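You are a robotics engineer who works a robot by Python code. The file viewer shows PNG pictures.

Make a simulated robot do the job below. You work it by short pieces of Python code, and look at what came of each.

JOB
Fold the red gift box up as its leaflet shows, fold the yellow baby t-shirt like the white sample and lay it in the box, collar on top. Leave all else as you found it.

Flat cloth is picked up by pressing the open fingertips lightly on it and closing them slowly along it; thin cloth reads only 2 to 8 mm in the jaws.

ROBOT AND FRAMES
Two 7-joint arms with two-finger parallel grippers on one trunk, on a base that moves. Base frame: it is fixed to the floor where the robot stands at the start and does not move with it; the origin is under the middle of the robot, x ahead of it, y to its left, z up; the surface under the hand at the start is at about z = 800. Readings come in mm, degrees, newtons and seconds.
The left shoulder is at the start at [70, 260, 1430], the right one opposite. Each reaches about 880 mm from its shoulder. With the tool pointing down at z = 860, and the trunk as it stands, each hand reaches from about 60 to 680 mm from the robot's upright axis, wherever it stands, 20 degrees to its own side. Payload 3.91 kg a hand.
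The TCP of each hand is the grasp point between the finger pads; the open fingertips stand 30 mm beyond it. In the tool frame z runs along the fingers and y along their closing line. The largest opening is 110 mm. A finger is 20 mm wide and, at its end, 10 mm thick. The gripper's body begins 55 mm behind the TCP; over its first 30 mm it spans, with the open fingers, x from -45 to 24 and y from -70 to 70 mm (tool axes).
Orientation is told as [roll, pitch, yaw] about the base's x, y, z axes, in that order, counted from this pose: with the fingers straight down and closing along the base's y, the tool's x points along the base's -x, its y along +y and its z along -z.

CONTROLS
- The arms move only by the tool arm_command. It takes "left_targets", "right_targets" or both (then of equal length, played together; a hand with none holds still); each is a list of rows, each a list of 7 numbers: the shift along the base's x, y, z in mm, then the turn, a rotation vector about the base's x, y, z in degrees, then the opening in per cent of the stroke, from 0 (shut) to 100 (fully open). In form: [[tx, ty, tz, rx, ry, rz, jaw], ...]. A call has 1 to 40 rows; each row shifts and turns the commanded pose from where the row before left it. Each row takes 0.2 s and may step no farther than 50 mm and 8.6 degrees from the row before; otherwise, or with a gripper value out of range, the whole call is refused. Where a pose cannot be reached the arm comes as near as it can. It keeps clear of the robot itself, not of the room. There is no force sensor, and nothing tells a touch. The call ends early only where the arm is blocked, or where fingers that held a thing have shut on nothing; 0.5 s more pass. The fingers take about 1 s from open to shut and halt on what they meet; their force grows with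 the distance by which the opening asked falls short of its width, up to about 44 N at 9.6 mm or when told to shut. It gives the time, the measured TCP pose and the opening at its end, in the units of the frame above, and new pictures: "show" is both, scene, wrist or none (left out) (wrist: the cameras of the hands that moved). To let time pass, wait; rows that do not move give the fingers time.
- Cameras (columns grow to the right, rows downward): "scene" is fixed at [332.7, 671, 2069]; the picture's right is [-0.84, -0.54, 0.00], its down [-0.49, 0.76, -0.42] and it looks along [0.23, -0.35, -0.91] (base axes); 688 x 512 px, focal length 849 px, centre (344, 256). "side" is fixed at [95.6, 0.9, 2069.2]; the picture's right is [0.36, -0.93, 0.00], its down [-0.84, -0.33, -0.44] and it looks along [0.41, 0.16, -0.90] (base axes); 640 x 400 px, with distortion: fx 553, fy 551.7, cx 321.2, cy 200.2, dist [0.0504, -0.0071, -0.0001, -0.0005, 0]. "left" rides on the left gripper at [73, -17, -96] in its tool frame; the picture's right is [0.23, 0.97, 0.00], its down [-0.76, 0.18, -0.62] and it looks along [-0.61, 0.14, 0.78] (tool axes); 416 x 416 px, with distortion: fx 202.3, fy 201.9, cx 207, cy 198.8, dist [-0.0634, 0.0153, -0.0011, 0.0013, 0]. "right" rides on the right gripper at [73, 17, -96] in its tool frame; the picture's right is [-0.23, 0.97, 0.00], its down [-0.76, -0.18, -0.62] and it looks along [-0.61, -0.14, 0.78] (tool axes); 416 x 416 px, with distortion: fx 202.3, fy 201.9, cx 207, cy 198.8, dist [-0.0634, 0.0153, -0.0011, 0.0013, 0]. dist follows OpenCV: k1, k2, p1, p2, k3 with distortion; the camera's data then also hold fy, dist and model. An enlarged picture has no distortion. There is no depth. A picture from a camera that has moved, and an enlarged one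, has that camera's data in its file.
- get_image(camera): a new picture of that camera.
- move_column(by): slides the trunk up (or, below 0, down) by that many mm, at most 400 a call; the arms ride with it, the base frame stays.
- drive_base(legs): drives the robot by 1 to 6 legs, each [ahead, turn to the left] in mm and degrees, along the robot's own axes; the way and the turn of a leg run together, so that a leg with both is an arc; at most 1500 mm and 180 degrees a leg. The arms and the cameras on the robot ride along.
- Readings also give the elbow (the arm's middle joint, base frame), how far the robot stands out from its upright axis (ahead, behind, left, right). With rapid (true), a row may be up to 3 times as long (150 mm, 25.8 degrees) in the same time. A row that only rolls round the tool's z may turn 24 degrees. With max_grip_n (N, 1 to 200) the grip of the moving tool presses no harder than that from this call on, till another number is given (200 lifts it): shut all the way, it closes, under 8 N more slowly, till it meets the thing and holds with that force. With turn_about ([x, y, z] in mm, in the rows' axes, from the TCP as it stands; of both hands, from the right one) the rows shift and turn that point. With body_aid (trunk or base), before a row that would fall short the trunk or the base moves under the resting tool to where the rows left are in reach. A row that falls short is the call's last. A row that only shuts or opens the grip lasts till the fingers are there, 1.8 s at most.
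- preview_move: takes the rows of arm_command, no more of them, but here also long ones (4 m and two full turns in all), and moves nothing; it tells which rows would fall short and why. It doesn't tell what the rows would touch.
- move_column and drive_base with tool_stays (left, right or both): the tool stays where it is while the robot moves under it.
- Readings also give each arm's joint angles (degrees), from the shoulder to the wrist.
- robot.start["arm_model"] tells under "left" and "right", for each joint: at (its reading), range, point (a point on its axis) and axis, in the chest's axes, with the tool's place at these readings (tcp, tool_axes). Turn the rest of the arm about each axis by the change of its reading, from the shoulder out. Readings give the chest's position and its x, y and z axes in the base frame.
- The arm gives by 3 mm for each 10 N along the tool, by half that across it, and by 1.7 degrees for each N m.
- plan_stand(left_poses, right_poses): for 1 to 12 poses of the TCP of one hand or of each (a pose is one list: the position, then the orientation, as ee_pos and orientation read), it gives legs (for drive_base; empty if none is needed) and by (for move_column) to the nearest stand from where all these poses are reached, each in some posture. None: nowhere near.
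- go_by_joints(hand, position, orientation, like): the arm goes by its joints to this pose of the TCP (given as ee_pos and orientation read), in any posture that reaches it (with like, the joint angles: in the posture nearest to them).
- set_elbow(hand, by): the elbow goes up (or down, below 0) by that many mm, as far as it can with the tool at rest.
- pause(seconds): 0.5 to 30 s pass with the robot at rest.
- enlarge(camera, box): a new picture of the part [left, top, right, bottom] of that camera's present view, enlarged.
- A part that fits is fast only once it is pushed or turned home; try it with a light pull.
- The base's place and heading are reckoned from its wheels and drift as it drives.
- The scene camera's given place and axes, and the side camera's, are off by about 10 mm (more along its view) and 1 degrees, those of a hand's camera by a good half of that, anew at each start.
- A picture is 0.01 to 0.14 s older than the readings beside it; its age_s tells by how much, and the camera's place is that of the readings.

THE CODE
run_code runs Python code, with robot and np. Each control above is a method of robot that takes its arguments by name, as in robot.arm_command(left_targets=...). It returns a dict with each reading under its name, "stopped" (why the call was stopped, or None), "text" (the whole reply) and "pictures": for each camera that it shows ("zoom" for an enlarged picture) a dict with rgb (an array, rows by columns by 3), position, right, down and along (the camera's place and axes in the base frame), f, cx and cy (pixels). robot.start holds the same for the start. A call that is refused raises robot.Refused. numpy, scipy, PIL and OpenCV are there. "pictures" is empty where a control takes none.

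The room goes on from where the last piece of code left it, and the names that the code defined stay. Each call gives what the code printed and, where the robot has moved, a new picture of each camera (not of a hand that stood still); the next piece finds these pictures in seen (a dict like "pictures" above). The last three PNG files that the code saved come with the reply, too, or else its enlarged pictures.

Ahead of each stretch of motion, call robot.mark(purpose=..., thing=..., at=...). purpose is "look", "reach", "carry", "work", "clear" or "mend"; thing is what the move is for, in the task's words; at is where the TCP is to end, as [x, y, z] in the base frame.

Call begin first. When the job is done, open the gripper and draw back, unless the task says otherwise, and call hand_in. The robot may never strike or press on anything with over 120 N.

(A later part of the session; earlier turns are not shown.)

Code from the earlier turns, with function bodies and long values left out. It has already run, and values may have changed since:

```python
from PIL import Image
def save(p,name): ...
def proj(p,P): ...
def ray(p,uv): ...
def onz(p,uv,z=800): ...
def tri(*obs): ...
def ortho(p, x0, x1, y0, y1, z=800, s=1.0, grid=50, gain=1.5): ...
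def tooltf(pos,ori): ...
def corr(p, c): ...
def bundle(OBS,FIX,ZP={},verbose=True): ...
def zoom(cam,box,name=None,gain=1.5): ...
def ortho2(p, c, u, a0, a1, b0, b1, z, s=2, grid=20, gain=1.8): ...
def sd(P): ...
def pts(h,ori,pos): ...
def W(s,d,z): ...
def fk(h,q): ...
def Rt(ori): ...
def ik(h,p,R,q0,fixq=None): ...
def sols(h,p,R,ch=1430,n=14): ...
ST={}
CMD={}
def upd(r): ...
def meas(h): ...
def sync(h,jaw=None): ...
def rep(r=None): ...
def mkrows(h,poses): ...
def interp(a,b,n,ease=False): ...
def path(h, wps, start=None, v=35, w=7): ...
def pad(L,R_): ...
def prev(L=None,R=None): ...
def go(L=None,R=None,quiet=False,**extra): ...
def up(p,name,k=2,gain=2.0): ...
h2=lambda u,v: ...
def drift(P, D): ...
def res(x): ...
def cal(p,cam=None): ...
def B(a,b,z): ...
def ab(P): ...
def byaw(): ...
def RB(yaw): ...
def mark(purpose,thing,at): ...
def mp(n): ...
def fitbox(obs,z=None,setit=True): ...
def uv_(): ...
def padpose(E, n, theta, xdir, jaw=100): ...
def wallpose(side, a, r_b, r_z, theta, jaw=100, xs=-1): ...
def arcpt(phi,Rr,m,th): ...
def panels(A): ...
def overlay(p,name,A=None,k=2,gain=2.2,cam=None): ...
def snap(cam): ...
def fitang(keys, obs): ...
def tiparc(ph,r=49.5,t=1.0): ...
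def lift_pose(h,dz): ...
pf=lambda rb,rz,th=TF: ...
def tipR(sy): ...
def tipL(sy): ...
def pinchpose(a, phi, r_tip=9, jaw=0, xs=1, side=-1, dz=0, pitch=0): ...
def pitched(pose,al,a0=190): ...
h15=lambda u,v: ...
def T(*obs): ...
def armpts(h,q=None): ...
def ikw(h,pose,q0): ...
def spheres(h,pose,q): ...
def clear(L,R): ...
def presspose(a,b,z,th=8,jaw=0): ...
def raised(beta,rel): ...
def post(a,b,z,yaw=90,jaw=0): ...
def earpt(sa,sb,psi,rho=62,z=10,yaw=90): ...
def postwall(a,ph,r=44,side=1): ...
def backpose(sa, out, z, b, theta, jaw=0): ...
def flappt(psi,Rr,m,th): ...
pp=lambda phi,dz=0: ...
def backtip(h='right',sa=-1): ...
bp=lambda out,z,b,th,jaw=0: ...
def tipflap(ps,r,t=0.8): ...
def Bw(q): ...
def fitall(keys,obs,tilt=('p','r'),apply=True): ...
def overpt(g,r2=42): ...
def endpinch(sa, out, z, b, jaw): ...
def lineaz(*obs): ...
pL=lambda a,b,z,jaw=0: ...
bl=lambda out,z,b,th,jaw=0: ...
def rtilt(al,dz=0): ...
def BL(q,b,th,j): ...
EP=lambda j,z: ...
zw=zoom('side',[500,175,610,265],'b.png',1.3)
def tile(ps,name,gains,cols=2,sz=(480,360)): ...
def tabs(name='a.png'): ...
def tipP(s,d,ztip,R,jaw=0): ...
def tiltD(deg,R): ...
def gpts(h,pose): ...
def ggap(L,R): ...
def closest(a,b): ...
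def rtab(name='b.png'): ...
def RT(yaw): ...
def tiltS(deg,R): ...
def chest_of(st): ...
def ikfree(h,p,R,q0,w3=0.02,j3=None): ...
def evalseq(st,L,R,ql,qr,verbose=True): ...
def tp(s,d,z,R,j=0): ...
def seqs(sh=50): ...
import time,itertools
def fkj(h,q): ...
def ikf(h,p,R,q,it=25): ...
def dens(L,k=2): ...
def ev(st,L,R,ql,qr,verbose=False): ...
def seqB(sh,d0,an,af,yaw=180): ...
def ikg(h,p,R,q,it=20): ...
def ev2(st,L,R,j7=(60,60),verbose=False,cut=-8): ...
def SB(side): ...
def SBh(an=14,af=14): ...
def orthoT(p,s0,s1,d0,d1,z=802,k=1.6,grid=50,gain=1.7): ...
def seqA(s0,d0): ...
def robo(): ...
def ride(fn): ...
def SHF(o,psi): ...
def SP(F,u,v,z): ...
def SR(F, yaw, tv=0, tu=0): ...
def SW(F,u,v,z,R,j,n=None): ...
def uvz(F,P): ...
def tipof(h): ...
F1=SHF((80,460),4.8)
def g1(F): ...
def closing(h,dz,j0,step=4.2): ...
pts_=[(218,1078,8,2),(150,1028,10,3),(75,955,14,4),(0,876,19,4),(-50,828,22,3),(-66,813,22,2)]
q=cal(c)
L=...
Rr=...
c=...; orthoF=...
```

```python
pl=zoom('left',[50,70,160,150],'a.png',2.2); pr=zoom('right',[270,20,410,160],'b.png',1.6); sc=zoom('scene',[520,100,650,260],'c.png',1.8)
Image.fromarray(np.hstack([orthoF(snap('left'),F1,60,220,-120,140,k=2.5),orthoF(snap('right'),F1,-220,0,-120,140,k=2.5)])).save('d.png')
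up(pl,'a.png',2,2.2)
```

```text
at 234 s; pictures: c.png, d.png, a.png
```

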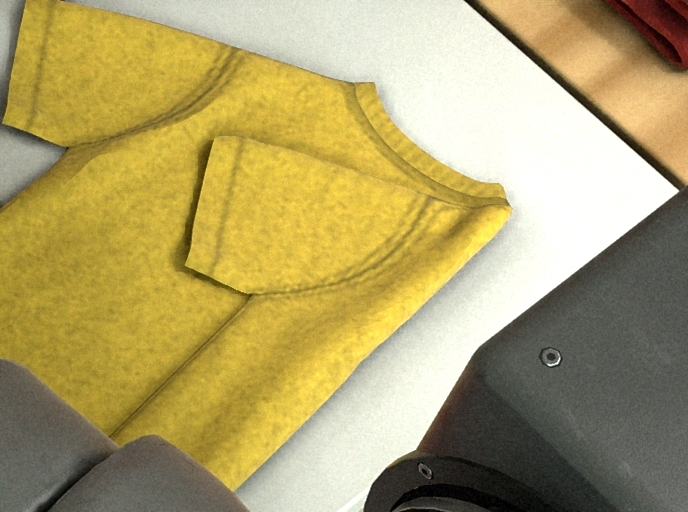

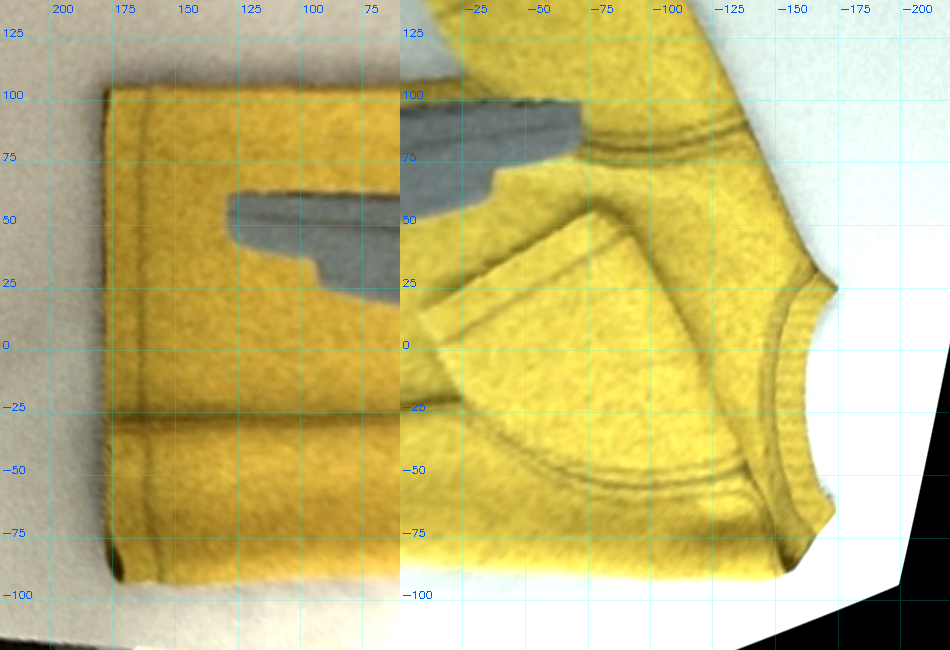

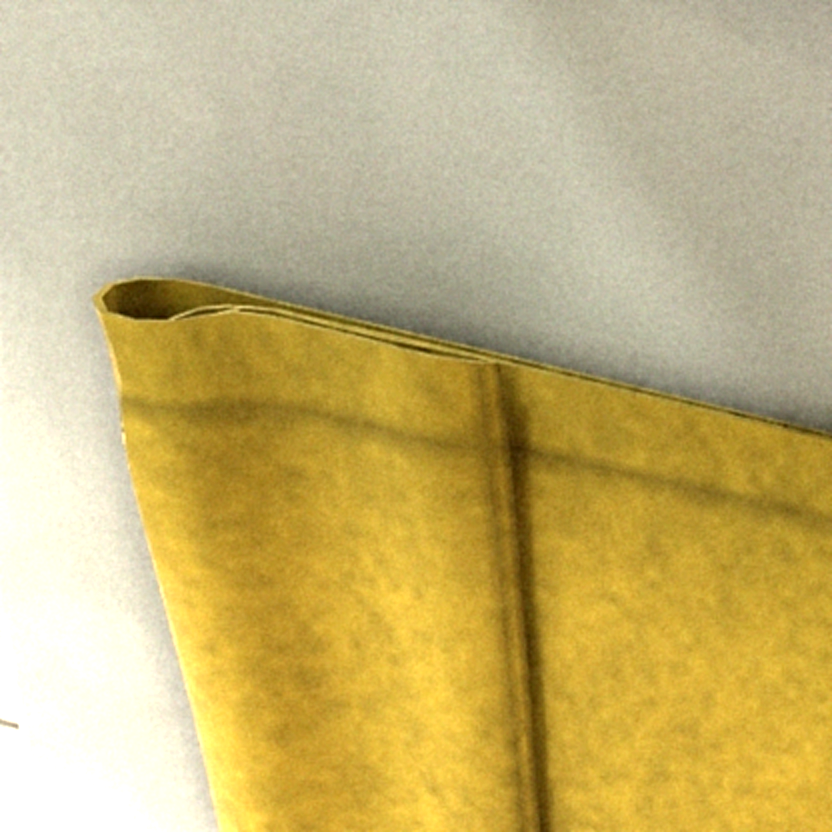

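```python
RL1,RR1=SR(F1,-90),SR(F1,90)
vl,jl=89.5,23; vr,jr=162.5,30
L=path('left',[SW(F1,166,vl,850,RL1,jl,3),SW(F1,163,vl,815,RL1,jl,2),SW(F1,163,vl,804,RL1,jl,2),SW(F1,163,vl,798.8,RL1,jl,2)])
Rr=path('right',[SW(F1,-80,vr-2,850,RR1,jr,3),SW(F1,-73,vr,815,RR1,jr,2),SW(F1,-73,vr,804,RR1,jr,2),SW(F1,-73,vr,798.4,RR1,jr,2)])
c1=clear(L,Rr)
if prev(L,Rr):
    mark('reach','yellow baby t-shirt: second side',L[-1][0])
    go(L,Rr)
    a=zoom('left',[140,100,280,240],'a.png',2); b=zoom('right',[140,100,280,240],'b.png',1.5)
```

```text
gap [183, 163, 143, 139, 135, 135, 135, 135, 135] end q [  70    4 -118   80  -58  -15   82] [  69   14 -110   64  -59   -8   46]
preview: every row is in reach
left sdz [249.8 535.1 832.8] err(s,d,z) [-0.2 -0.5  1.8] rot err [ 0.1 -0.1 -0.1] grip 25.2 q [73, 2, -124, 81, -53, -12, 86]
right sdz [ 21.1 626.7 832.8] err(s,d,z) [ 0.2 -1.3  2.2] rot err [0.2 0.1 0.2] grip 32.7 q [71, 13, -115, 66, -56, -5, 49]
at 236 s; pictures: scene, right, left, side, a.png, b.png
```

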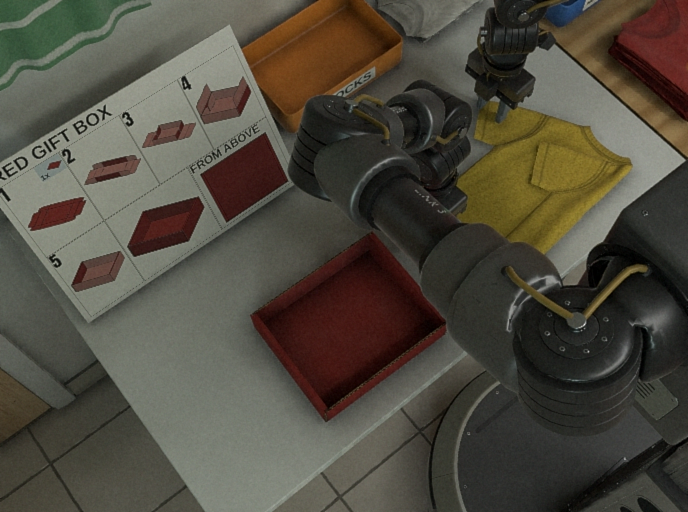

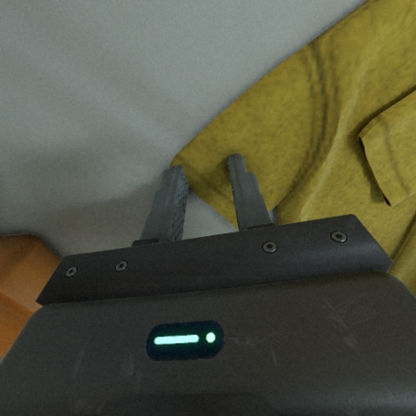

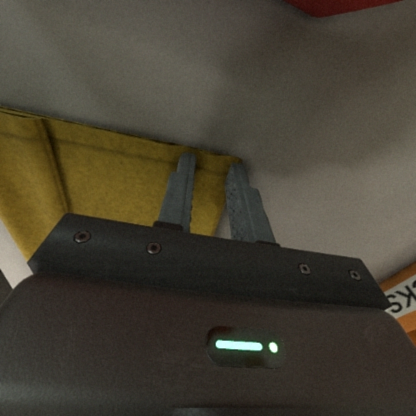

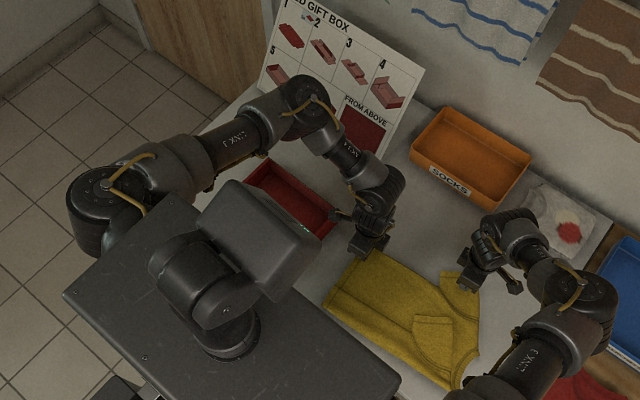

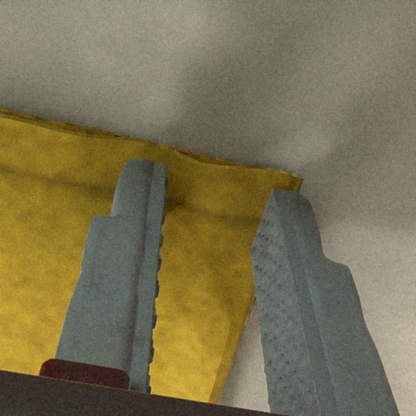

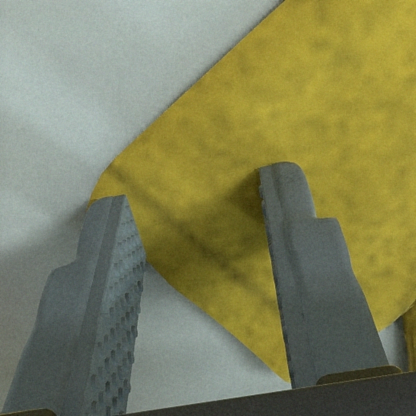

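```python
def closeside(h,dirv,n=6,final=5.0,frac=1.0):
    p,R,j0=CMD[h]; w0=j0*1.1; out=[]
    for i in range(1,n+1):
        w=w0+(final-w0)*i/n; out.append([p+dirv*frac*(w0-w)/2,R,(w/1.1 if i<n else 0)])
    out.append([out[-1][0],R,0]); return out
mark('work','yellow baby t-shirt: pinch the second side',CMD['left'][0])
go(closeside('left',-F1['v'],5),closeside('right',-F1['v'],5))
a=zoom('left',[140,100,280,240],'a.png',2); b=zoom('right',[140,100,280,240],'b.png',1.5); c=zoom('side',[310,220,510,400],'c.png',1.6)
```

```text
left sdz [249.4 526.  832.7] err(s,d,z) [0.3 0.5 1.7] rot err [-0.1 -0.4 -0. ] grip 3.0 q [73, 2, -124, 83, -54, -13, 88]
right sdz [ 20.5 613.5 832.8] err(s,d,z) [ 0.8 -0.6  2.2] rot err [ 0.  -0.3  0.2] grip 3.6 q [71, 15, -115, 70, -56, -8, 51]
at 238 s; pictures: scene, right, left, side, a.png, b.png, c.png
```

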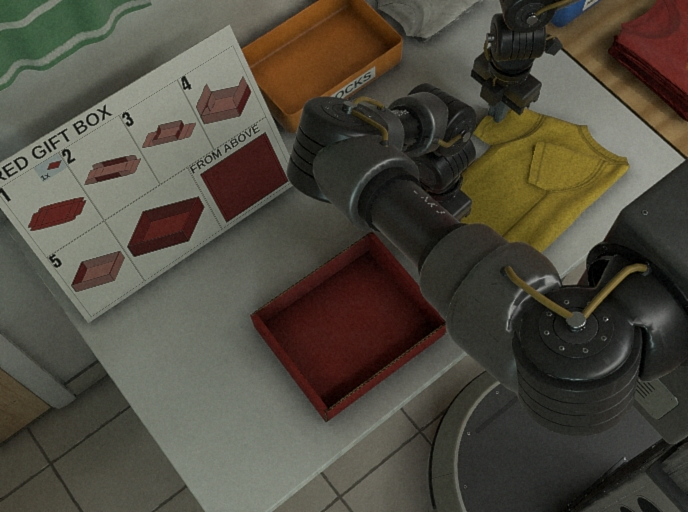

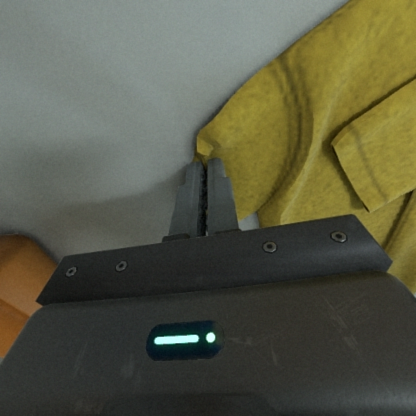

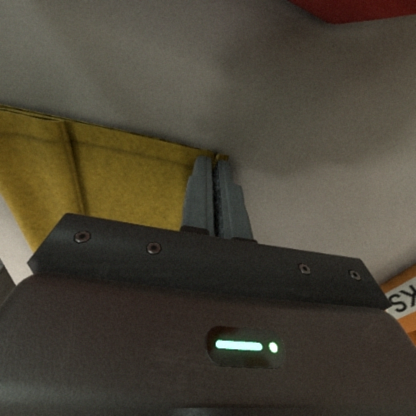

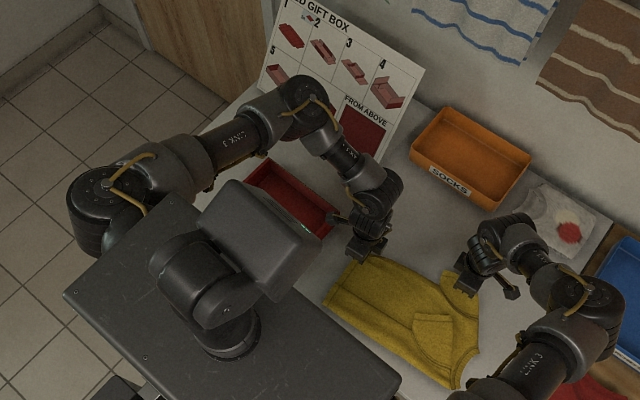

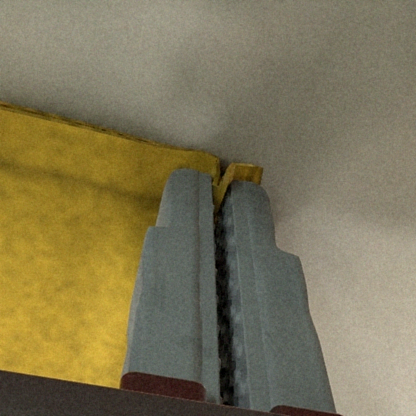

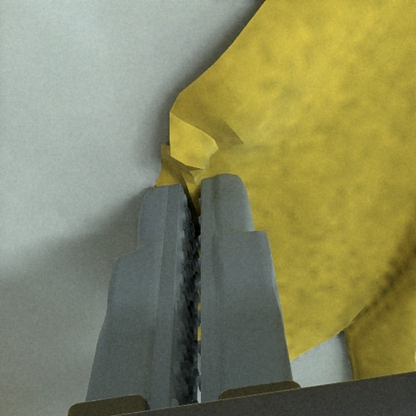

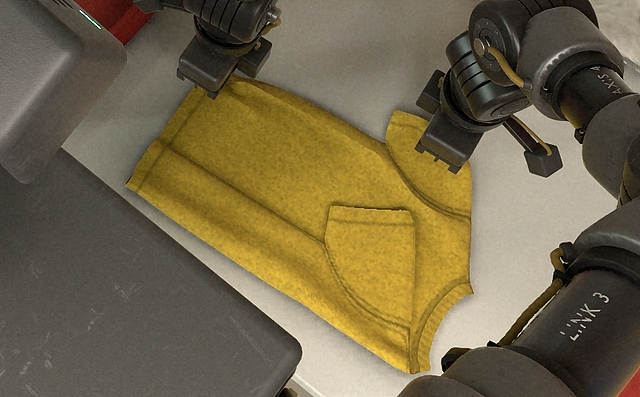

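```python
Image.fromarray(orthoF(c,F1,-220,220,-120,200)).save('a.png'); print(uvz(F1,tipof('left')),uvz(F1,tipof('right')))
```

```text
[163.3  80.1 800.5] [-72.1 148.1 800.6]
at 238 s; pictures: a.png
```

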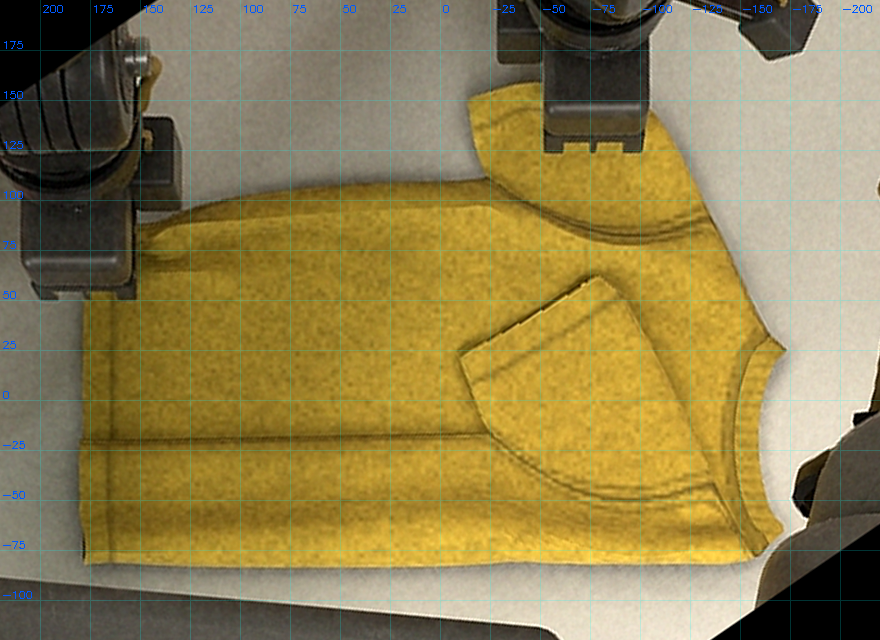

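```python
PL=[(79,812,0,2),(70,830,6,2),(55,834,13,2),(44,828,20,2),(39,819,25,2)]
PR=[(140,835,0,2),(104,871,6,2),(55,878,13,2),(5,853,20,2),(-21,824,25,2)]
L=path('left',[SW(F1,163,v,z,SR(F1,-90,t),0,n) for v,z,t,n in PL]); Rr=path('right',[SW(F1,-72.5,v,z,SR(F1,90,t),0,n) for v,z,t,n in PR])
c1=clear(L,Rr)
if prev(L,Rr):
    mark('work','yellow baby t-shirt: fold the second side in',L[-1][0])
    go(L,Rr)
    a=zoom('left',[90,70,310,270],'a.png',2); b=zoom('right',[90,60,320,260],'b.png',1.5); c=zoom('side',[310,220,510,400]); Image.fromarray(orthoF(c,F1,-220,220,-120,200)).save('c.png')
```

```text
gap [132, 131, 126, 120, 117, 113, 113, 108, 109, 119] end q [  66   -3 -124  100  -75  -52  117] [  56   31 -115  120  -53  -70   69]
preview: every row is in reach
left sdz [244.9 470.9 848.8] err(s,d,z) [ 0.4 -0.8  0.6] rot err [ 0.3 -0.1 -0.1] grip 3.0 q [70, -7, -131, 101, -70, -49, 122]
right sdz [  5.7 430.7 854.2] err(s,d,z) [ 0.8 -0.9  1. ] rot err [ 0.2 -0.  -0. ] grip 3.3 q [62, 27, -124, 120, -51, -69, 76]
at 240 s; pictures: scene, right, left, side, a.png, b.png, c.png
```

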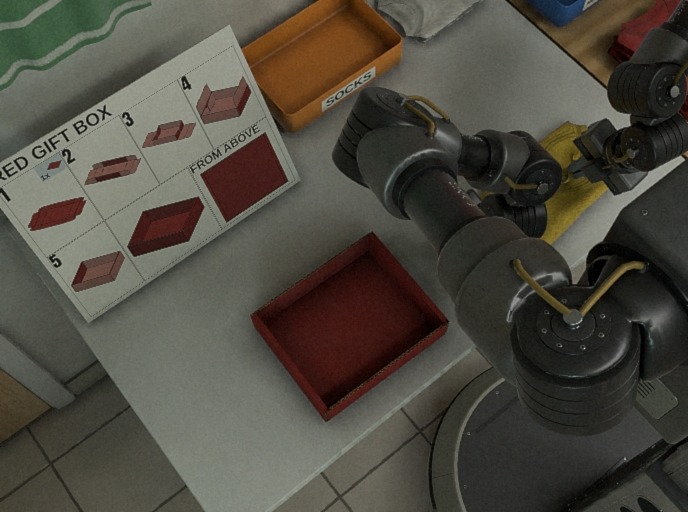

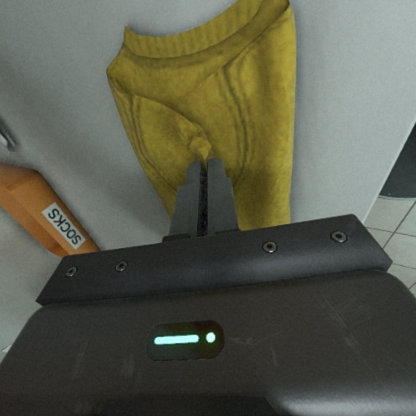

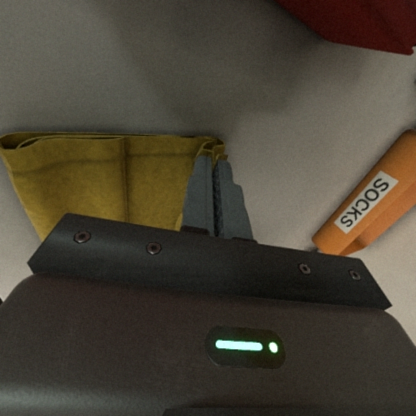

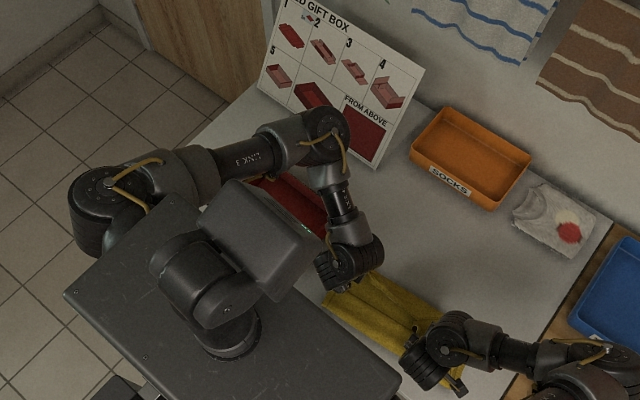

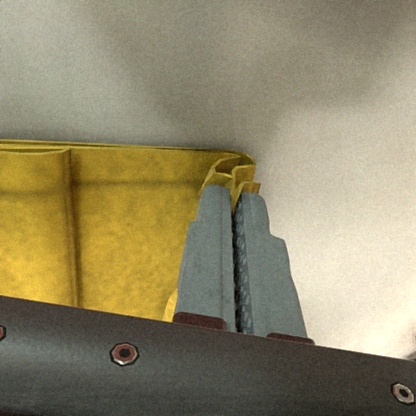

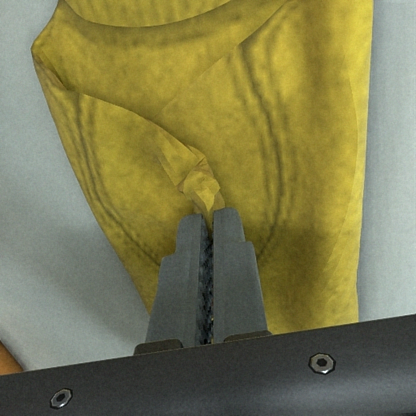

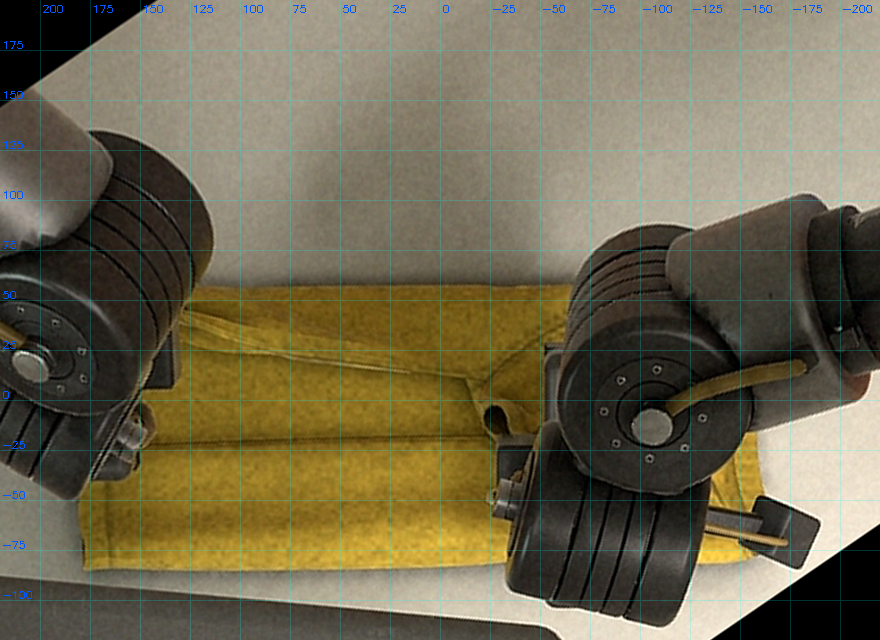

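```python
F2=SHF(sd(SP(F1,4,-13,0))[:2],4.8); FB=SHF((466.5,463),-1.9)
def LW(F,u,v,z,R,j=0): return list(SW(F,u,v,z,R,j))
def BLR(F,u,z,hv=52,tu=0,t=14,j=0):   # left hand on +v, right hand on -v, cameras outward
    return LW(F,u,hv,z,SR(F,180,-t,tu),j),LW(F,u,-hv,z,SR(F,0,t,tu),j)
def CLR(F,u,z,hv=52,tu=0,t=14,j=0):   # left hand on -v, right hand on +v
    return LW(F,u,-hv,z,SR(F,0,t,tu),j),LW(F,u,hv,z,SR(F,180,-t,tu),j)
PB=[BLR(F2,160,800),BLR(F2,0,940),BLR(F2,-140,820,tu=15),BLR(F2,-160,800),BLR(F2,-30,1000)]
PC=[CLR(FB,70,1060),CLR(FB,70,960),CLR(FB,-70,815,tu=10)]
out=[]
for s_,d_ in itertools.product((260,290,320,350,380),(150,170,190)):
    b=max((ev2((s_,d_,hd,z),*zip(*PB)),hd,z) for hd in range(-75,-39,5) for z in (1430,1400,1367))
    c_=max((ev2((s_,d_,hd,z),*zip(*PC)),hd,z) for hd in range(25,81,5) for z in (1430,1400,1367))
    out.append((round(min(b[0],c_[0])),s_,d_,(round(b[0]),)+b[1:],(round(c_[0]),)+c_[1:]))
for o in sorted(out,reverse=True): print(o)
```

```text
(8, 260, 190, (8, -55, 1430), (10, 50, 1430))
(7, 290, 190, (9, -60, 1430), (7, 55, 1430))
(6, 290, 170, (7, -60, 1430), (6, 50, 1430))
(6, 260, 170, (6, -55, 1430), (9, 45, 1430))
(5, 320, 190, (9, -65, 1430), (5, 55, 1430))
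(5, 290, 150, (5, -60, 1430), (6, 45, 1430))
(5, 260, 150, (5, -55, 1430), (9, 45, 1430))
(3, 350, 190, (9, -65, 1400), (3, 60, 1430))
(3, 350, 170, (7, -65, 1400), (3, 60, 1430))
(3, 320, 170, (7, -65, 1430), (3, 55, 1430))
(2, 320, 150, (5, -60, 1400), (2, 50, 1430))
(1, 350, 150, (4, -65, 1367), (1, 60, 1430))
(0, 380, 170, (6, -70, 1367), (0, 55, 1430))
(0, 380, 150, (4, -70, 1367), (0, 55, 1430))
(-2, 380, 190, (9, -70, 1400), (-2, 60, 1430))
at 240 s; pictures: none, as the robot has not moved
```

```python
out=[]
for s_,d_ in itertools.product((170,195,220,245),(170,185,200)):
    b=max((ev2((s_,d_,hd,z),*zip(*PB)),hd,z) for hd in range(-70,-29,5) for z in (1430,1400,1367))
    c_=max((ev2((s_,d_,hd,z),*zip(*PC)),hd,z) for hd in range(25,81,5) for z in (1430,1400,1367))
    out.append((round(min(b[0],c_[0])),s_,d_,(round(b[0]),)+b[1:],(round(c_[0]),)+c_[1:]))
for o in sorted(out,reverse=True): print(o)
ev2((195,190,-50,1430),*zip(*PB),verbose=True); ev2((195,190,50,1430),*zip(*PC),verbose=True)
```

```text
(9, 245, 200, (9, -55, 1430), (12, 50, 1430))
(7, 245, 185, (7, -55, 1430), (11, 45, 1430))
(7, 245, 170, (7, -50, 1430), (11, 45, 1430))
(5, 220, 185, (5, -55, 1430), (15, 45, 1430))
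(5, 220, 170, (5, -55, 1430), (14, 45, 1430))
(4, 220, 200, (4, -55, 1430), (14, 50, 1430))
(-1, 195, 200, (-1, -55, 1430), (16, 50, 1430))
(-1, 195, 185, (-1, -55, 1430), (17, 45, 1430))
(-2, 195, 170, (-2, -50, 1430), (16, 45, 1430))
(-3, 170, 185, (-3, -55, 1430), (19, 45, 1430))
(-3, 170, 170, (-3, -55, 1430), (19, 45, 1430))
(-4, 170, 200, (-4, -55, 1430), (19, 50, 1430))
[  42   48 -121  113  -26  -37    6] 0.0 [  21  -16 -110   76  -44  -71  101] 0.0 6
[  73   32 -119  125  -53  -25   48] 0.0 [  29   -2 -109  112   70 -107  -10] 0.1 8
[  65    3 -121   63  -57   10   30] 0.0 [ -5 -21 -17  88  47 -87 -84] 0.5 -1
[  63   10 -120   73  -43   -4   28] 0.1 [ 35  15 -84  87 -52 -51  80] 7.3 -4
[  84   29 -119  130  -54  -17   58] 0.0 [  79  -20 -116  122  -74  -34  176] 0.2 -5
[  97   10 -119  123  -54  -20  145] 0.0 [  97    8 -119   95  -51   14   49] 0.0 21
[  82   11 -121  112  -51  -29  132] 0.0 [  84    6 -121   84  -49    8   41] 0.0 26
[  52   -8 -121   89  -60  -54  132] 0.0 [  60   25 -121   95  -32  -21   19] 0.0 15
at 240 s; pictures: none, as the robot has not moved
```

```python
def xfer(pose,st_from,st_to):
    A1,c1=chest_of(st_from); A2,c2=chest_of(st_to); M=A2@A1.T
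    return [c2+M@(pose[0]-c1),M@pose[1],pose[2]]
def stnow(): return robo()+(ST['chest position'][2],)
SB_=(255,190,-55,1430)
tL,tR=BLR(F2,40,985,hv=85,j=30)
L=path('left',[SW(F1,163,33,819,SR(F1,-90,21),14,1),SW(F1,163,27,820,SR(F1,-90,15),25,1),SW(F1,163,20,822,SR(F1,-90,13),27,1),SW(F1,163,8,838,SR(F1,-90,12),30,2),SW(F1,163,0,885,SR(F1,-90,8),30,2)])
Rr=path('right',[SW(F1,-72.5,-28,824,SR(F1,90,21),16,1),SW(F1,-72.5,-36,825,SR(F1,90,15),30,1),SW(F1,-72.5,-45,828,SR(F1,90,13),33,1),SW(F1,-72.5,-58,844,SR(F1,90,12),33,2),SW(F1,-72.5,-62,885,SR(F1,90,8),30,2)])
eL,eR=xfer(tL,SB_,stnow()),xfer(tR,SB_,stnow()); print(sd(eL[0]),sd(eR[0]))
L+=path('left',[tuple(eL)+(6,)],start=L[-1]); Rr+=path('right',[tuple(eR)+(6,)],start=Rr[-1])
print(ggap(L,Rr)); c1=clear(L,Rr); ok=prev(L,Rr)
```

```text
[402.8 394.  952.8] [243.7 298.5 952.8]
[135, 136, 136, 136, 136, 136, 136, 132, 127, 123, 120, 117, 115]
gap [107, 111, 109, 104, 98, 94, 92, 94, 103, 116, 122, 126, 125] end q [  87   36 -131  132  -44  -21   52] [  77  -21 -121  124  -70  -38  172]
preview: right hand would fall short: row 13 (row 13: joint 5, 7 at its end (1 is at the shoulder); short by 22.0 mm and 3.0 degrees; the last pose is in reach with the trunk moved by 50.0 mm; with body_aid the robot looks for a place from which the rows are in reach)
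at 240 s; pictures: scene, side
```

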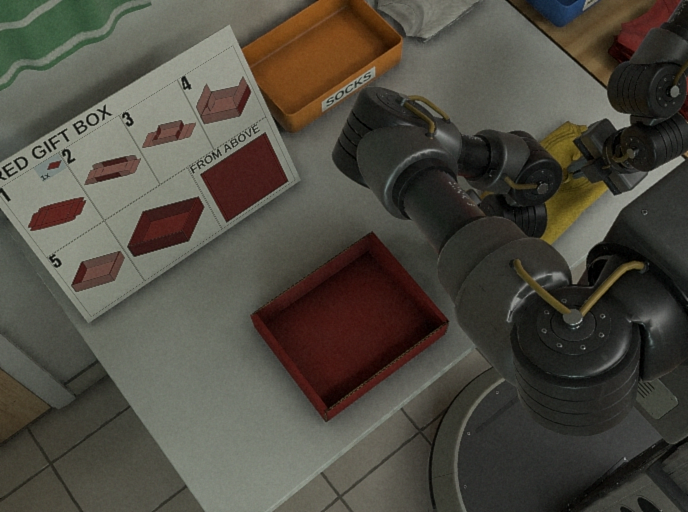

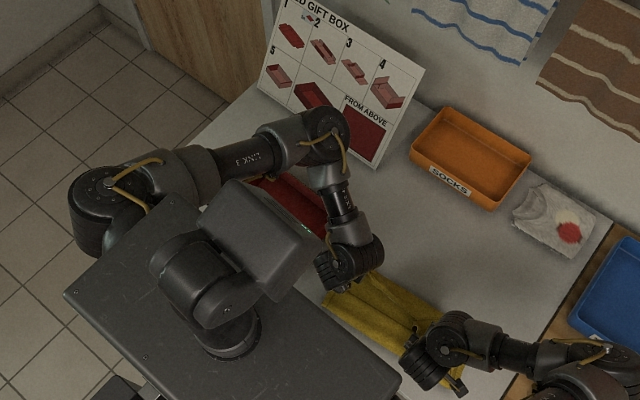

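```python
def prevq(L,R):
    t=robot.preview_move(left_targets=mkrows('left',L),right_targets=mkrows('right',R))['text']; return t
def prevat(st,P,pre=None):
    now=stnow(); L=[xfer(a,st,now) for a,b in P]; R=[xfer(b,st,now) for a,b in P]
    if pre: L=pre[0]+L; R=pre[1]+R
    return prevq(L,R)
pre=([L[6]],[Rr[6]])
PB2=[BLR(F2,120,900,hv=70),BLR(F2,160,830),BLR(F2,160,800),BLR(F2,140,870),BLR(F2,70,925),BLR(F2,0,935,tu=5),BLR(F2,-80,890,tu=10),BLR(F2,-140,822,tu=15),BLR(F2,-160,860),BLR(F2,-160,800),BLR(F2,-130,900),BLR(F2,-100,1000)]
for st in [(255,190,-55,1430),(290,190,-60,1430),(320,190,-62,1430),(320,170,-60,1430),(350,190,-65,1400),(380,190,-70,1400),(400,180,-65,1380)]:
    print(st,prevat(st,PB2,pre)[:260])
```

```text
(255, 190, -55, 1430) right hand would fall short: row 2, 3, 4, 5, 6 (row 2: the arm would meet the robot's body; short by 61.0 mm and 6.0 degrees; the last pose is in reach with the trunk moved by -250.0 mm; with body_aid the robot looks for a place from which the rows are in reac
(290, 190, -60, 1430) right hand would fall short: row 2, 3, 4, 5 (row 2: the arm would meet the robot's body; short by 22.0 mm and 2.0 degrees; the last pose is in reach with the trunk moved by -250.0 mm; with body_aid the robot looks for a place from which the rows are in reach)
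(320, 190, -62, 1430) right hand would fall short: row 3 (row 3: the arm would meet the robot's body; short by 26.0 mm and 0.0 degrees; the last pose is in reach with the trunk moved by -150.0 mm; with body_aid the robot looks for a place from which the rows are in reach)
(320, 170, -60, 1430) right hand would fall short: row 3, 4, 8, 9, 10, 11, 12, 13 (row 3: the arm would meet the robot's body; short by 37.0 mm and 0.0 degrees; the last pose is in reach with the trunk moved by -150.0 mm; with body_aid the robot looks for a place from which the row
(350, 190, -65, 1400) every row is in reach
(380, 190, -70, 1400) every row is in reach
(400, 180, -65, 1380) every row is in reach
at 240 s; pictures: scene, side
```

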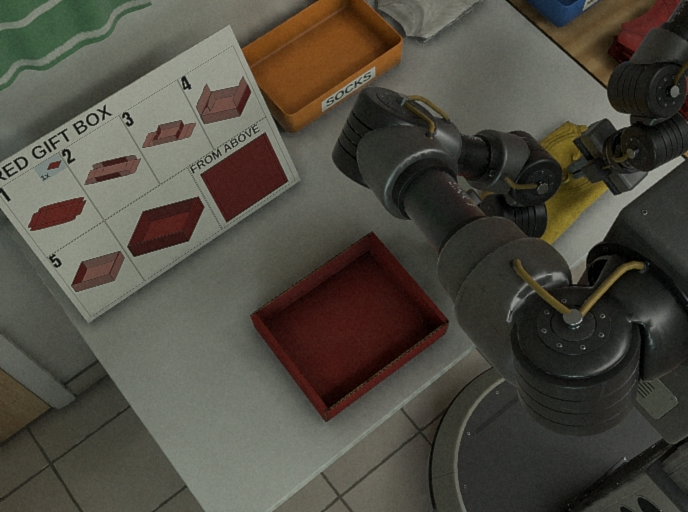

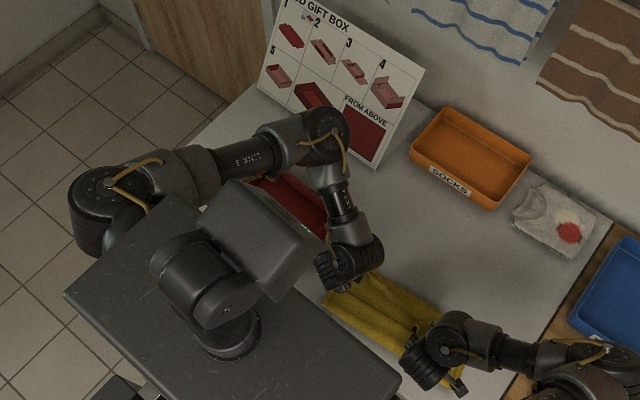

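```python
for st in [(375,165,-65,1380),(375,165,-62,1400),(375,175,-65,1400),(390,165,-65,1367),(375,165,-68,1367),(360,175,-65,1367),(400,150,-65,1367)]:
    print(st,round(ev2(st,*zip(*PB2),cut=-99)),prevat(st,PB2,pre)[:200])
PC2=[CLR(FB,80,1060),CLR(FB,85,965),CLR(FB,20,885,tu=5),CLR(FB,-52,818,tu=10),CLR(FB,-60,900,tu=10)]
for st in [(300,199,57,1400),(300,199,57,1367),(280,190,52,1367),(320,190,60,1367),(260,190,50,1367)]:
    print(st,round(ev2(st,*zip(*PC2),cut=-99)),prevat(st,PC2,pre)[:200])
```

```text
(375, 165, -65, 1380) -2 every row is in reach
(375, 165, -62, 1400) -6 every row is in reach
(375, 175, -65, 1400) -3 every row is in reach
(390, 165, -65, 1367) -2 every row is in reach
(375, 165, -68, 1367) 2 right hand would fall short: row 3 (row 3: the arm would meet the robot's body; short by 19.0 mm and 0.0 degrees; the last pose is in reach with the trunk moved by 50.0 mm; with body_aid the robot loo
(360, 175, -65, 1367) 2 right hand would fall short: row 3 (row 3: the arm would meet the robot's body; short by 18.0 mm and 0.0 degrees; the last pose is in reach with the trunk moved by -100.0 mm; with body_aid the robot l
(400, 150, -65, 1367) -3 every row is in reach
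(300, 199, 57, 1400) -11 left hand would fall short: row 5, 6 (row 5: the arm would meet the robot's body; short by 54.0 mm and 3.0 degrees; another posture of the arm reaches the last pose; with body_aid the robot looks for 
(300, 199, 57, 1367) -15 left hand would fall short: row 5, 6 (row 5: the arm would meet the robot's body; short by 73.0 mm and 3.0 degrees; another posture of the arm reaches the last pose; with body_aid the robot looks for 
(280, 190, 52, 1367) -11 left hand would fall short: row 5, 6 (row 5: the arm would meet the robot's body; short by 32.0 mm and 2.0 degrees; another posture of the arm reaches the last pose; with body_aid the robot looks for 
(320, 190, 60, 1367) -18 left hand would fall short: row 5, 6 (row 5: the arm would meet the robot's body; short by 104.0 mm and 5.0 degrees; the last pose is in reach with the trunk moved by -700.0 mm; with body_aid the robo
(260, 190, 50, 1367) -12 left hand would fall short: row 6 (row 6: the arm would meet the robot's body; short by 68.0 mm and 0.0 degrees; another posture of the arm reaches the last pose; with body_aid the robot looks for a p
at 240 s; pictures: scene, side
```

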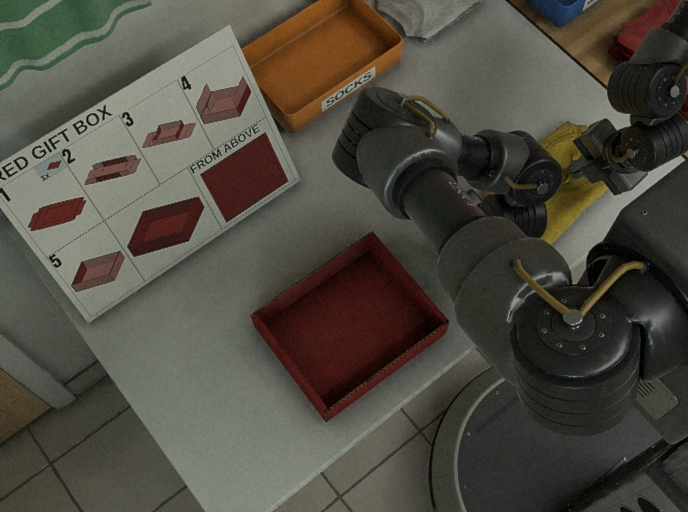

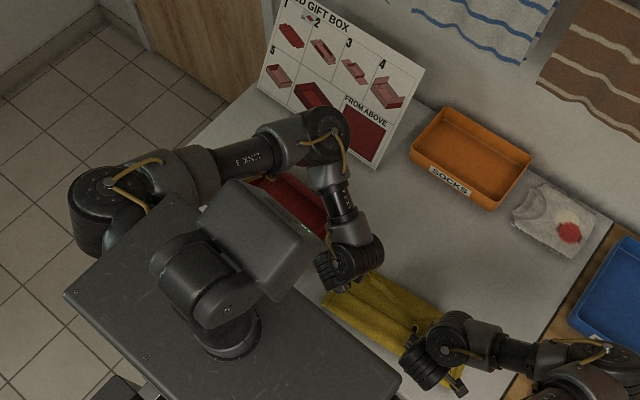

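```python
SB_=(385,180,-66,1390)
L=path('left',[SW(F1,163,33,819,SR(F1,-90,21),14,1),SW(F1,163,27,820,SR(F1,-90,15),25,1),SW(F1,163,20,822,SR(F1,-90,13),27,1),SW(F1,163,8,838,SR(F1,-90,12),30,2),SW(F1,163,2,885,SR(F1,-90,8),30,2)])
Rr=path('right',[SW(F1,-72.5,-28,824,SR(F1,90,21),16,1),SW(F1,-72.5,-36,825,SR(F1,90,15),30,1),SW(F1,-72.5,-45,828,SR(F1,90,13),33,1),SW(F1,-72.5,-58,844,SR(F1,90,12),33,2),SW(F1,-66,-58,885,SR(F1,90,8),30,2)])
tL,tR=BLR(F2,30,975,hv=90,j=30,t=10)
eL,eR=xfer(tL,SB_,stnow()),xfer(tR,SB_,stnow()); print(sd(eL[0]),sd(eR[0]))
L+=path('left',[tuple(eL)+(5,)],start=L[-1]); Rr+=path('right',[tuple(eR)+(5,)],start=Rr[-1])
print(ggap(L,Rr)); c1=clear(L,Rr); print(prevat(SB_,PB2,([L[6],L[-1]],[Rr[6],Rr[-1]]))[:200])
if prev(L,Rr) and c1>15:
    mark('clear','yellow baby t-shirt',L[-1][0])
    go(L,Rr)
    c=zoom('side',[310,220,510,400],'c.png',1.6); Image.fromarray(orthoF(c,F1,-220,220,-120,120)).save('a.png'); sc=zoom('scene',[420,90,650,300],'b.png',1.8)
```

```text
[410.7 481.3 983.3] [231.  416.1 983.3]
[135, 136, 136, 136, 136, 133, 129, 126, 123, 119, 115, 111]
gap [107, 111, 109, 104, 98, 91, 86, 95, 110, 126, 123, 120] end q [  96   34 -131  123  -46  -10   61] [  95  -12 -124  116  -50  -19  142]
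every row is in reach
preview: every row is in reach
left sdz [412.5 481.5 983.7] err(s,d,z) [1.7 0.2 0.4] rot err [-0.2 -0.1  0.1] grip 32.7 q [88, 39, -117, 123, -57, -11, 59]
right sdz [232.9 415.3 983.4] err(s,d,z) [ 1.9 -0.8  0.1] rot err [ 0.2 -0.1 -0.1] grip 33.6 q [82, -6, -109, 115, -70, -23, 138]
at 244 s; pictures: scene, right, left, side, c.png, a.png, b.png
```

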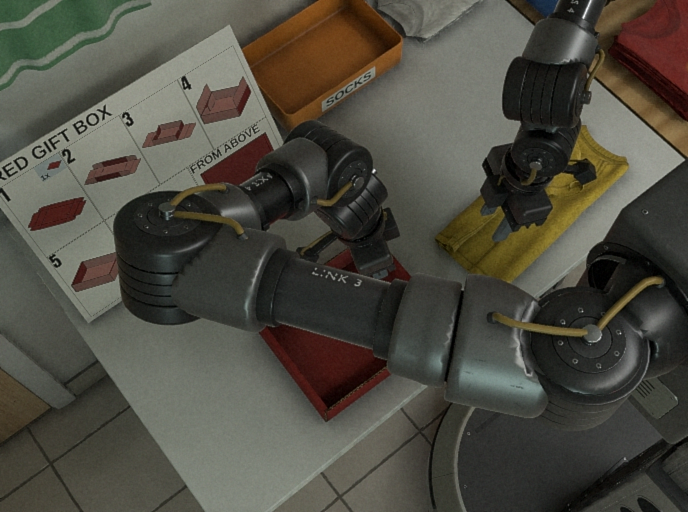

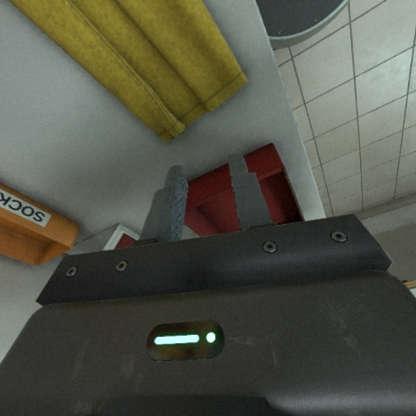

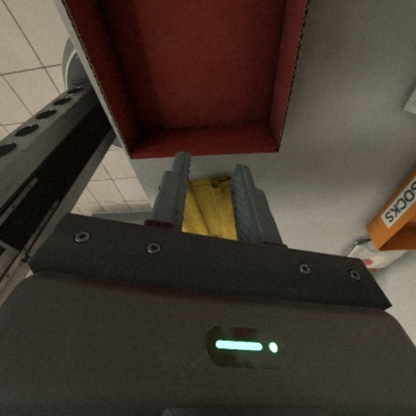

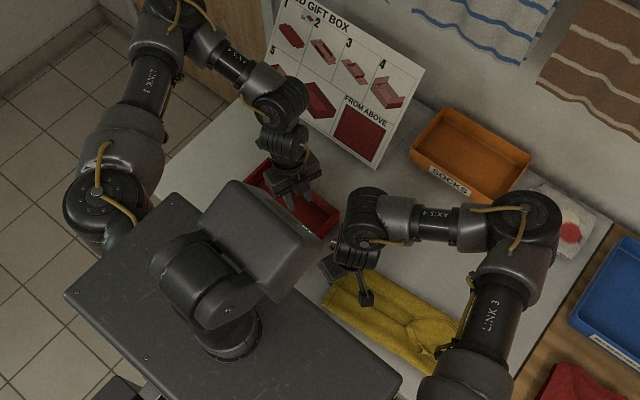

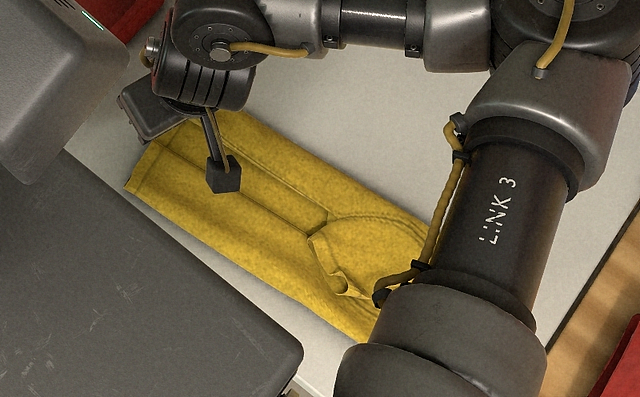

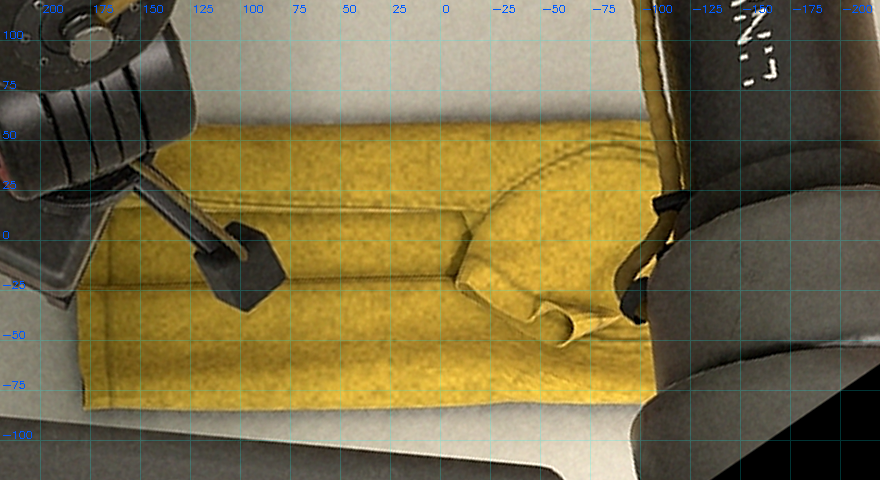

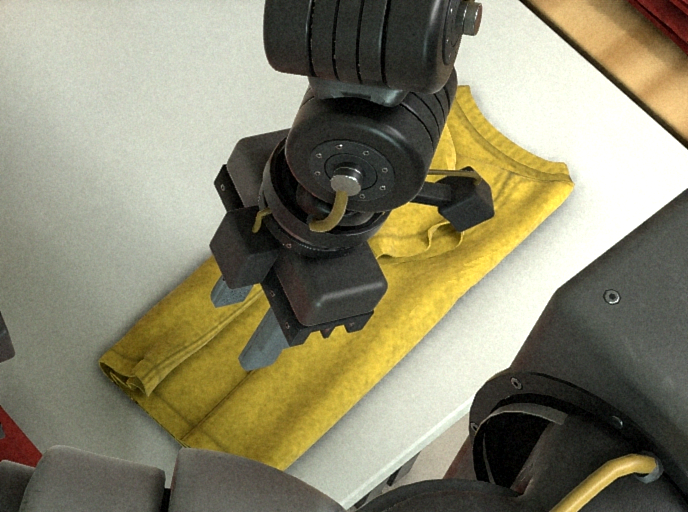

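```python
s_,d_,hd=robo(); th=np.degrees(np.arctan2(SB_[0]-s_,SB_[1]-d_)); ln=np.hypot(SB_[0]-s_,SB_[1]-d_); print(th-hd,ln,SB_[2]-th)
mark('reach','yellow baby t-shirt: hem',SP(F2,160,0,900))
r=ride(lambda: robot.drive_base(legs=[[0,float(th-hd)],[float(ln),0],[0,float(SB_[2]-th)]])); print(stnow()); rep()
```

```text
65.63465631100716 209.94480226954892 -130.88748174846933
(np.float64(379.6), np.float64(181.3), np.float64(-67.64717456253784), 1367.0)
left sdz [103.5 532.8 982.9] err(s,d,z) [0. 0. 0.] rot err [0. 0. 0.] grip 32.7 q [89, 39, -119, 123, -56, -11, 59]
right sdz [ 93.7 340.6 984. ] err(s,d,z) [0. 0. 0.] rot err [0. 0. 0.] grip 33.6 q [82, -6, -109, 115, -70, -23, 138]
at 254 s; pictures: scene, right, left, side
```

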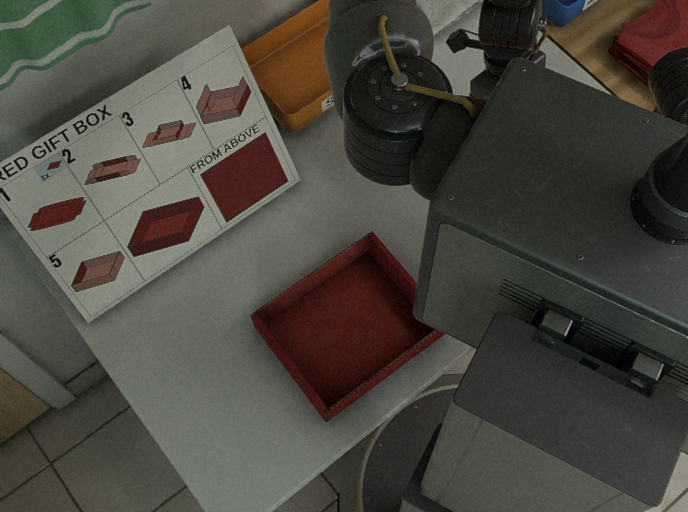

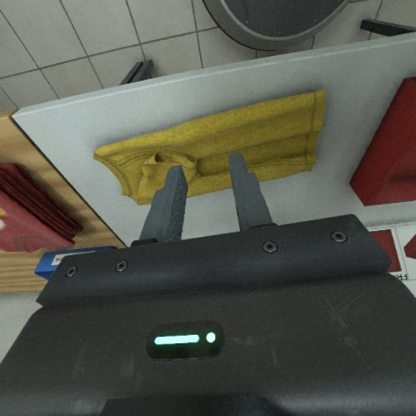

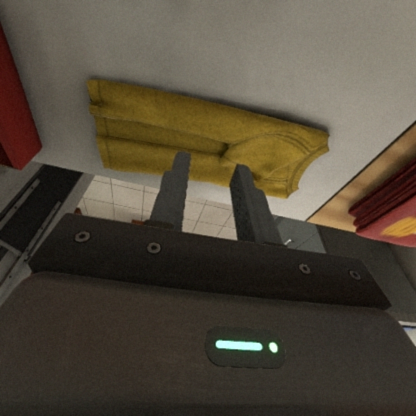

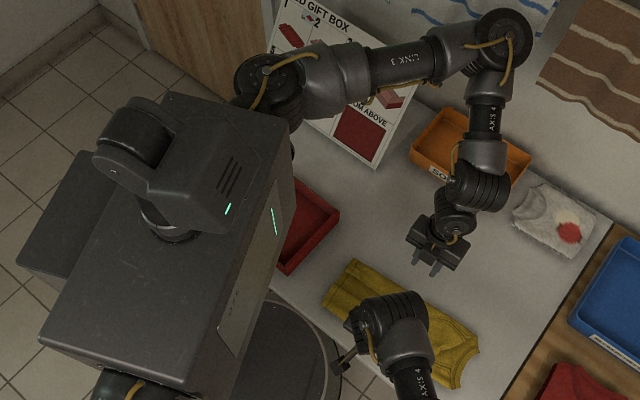

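```python
pl=zoom('left',[70,50,350,230]); pr=zoom('right',[70,60,350,240]); ps=zoom('side',[310,220,510,400])
Image.fromarray(np.vstack([orthoF(p,F2,-210,210,-100,100,z=806,k=2.2) for p in (pl,pr,ps)])).save('a.png')
h1=zoom('left',[75,65,135,180],'b.png',2); h2_=zoom('right',[275,75,340,185],'c.png',1.8)
```

```text
at 254 s; pictures: a.png, b.png, c.png
```

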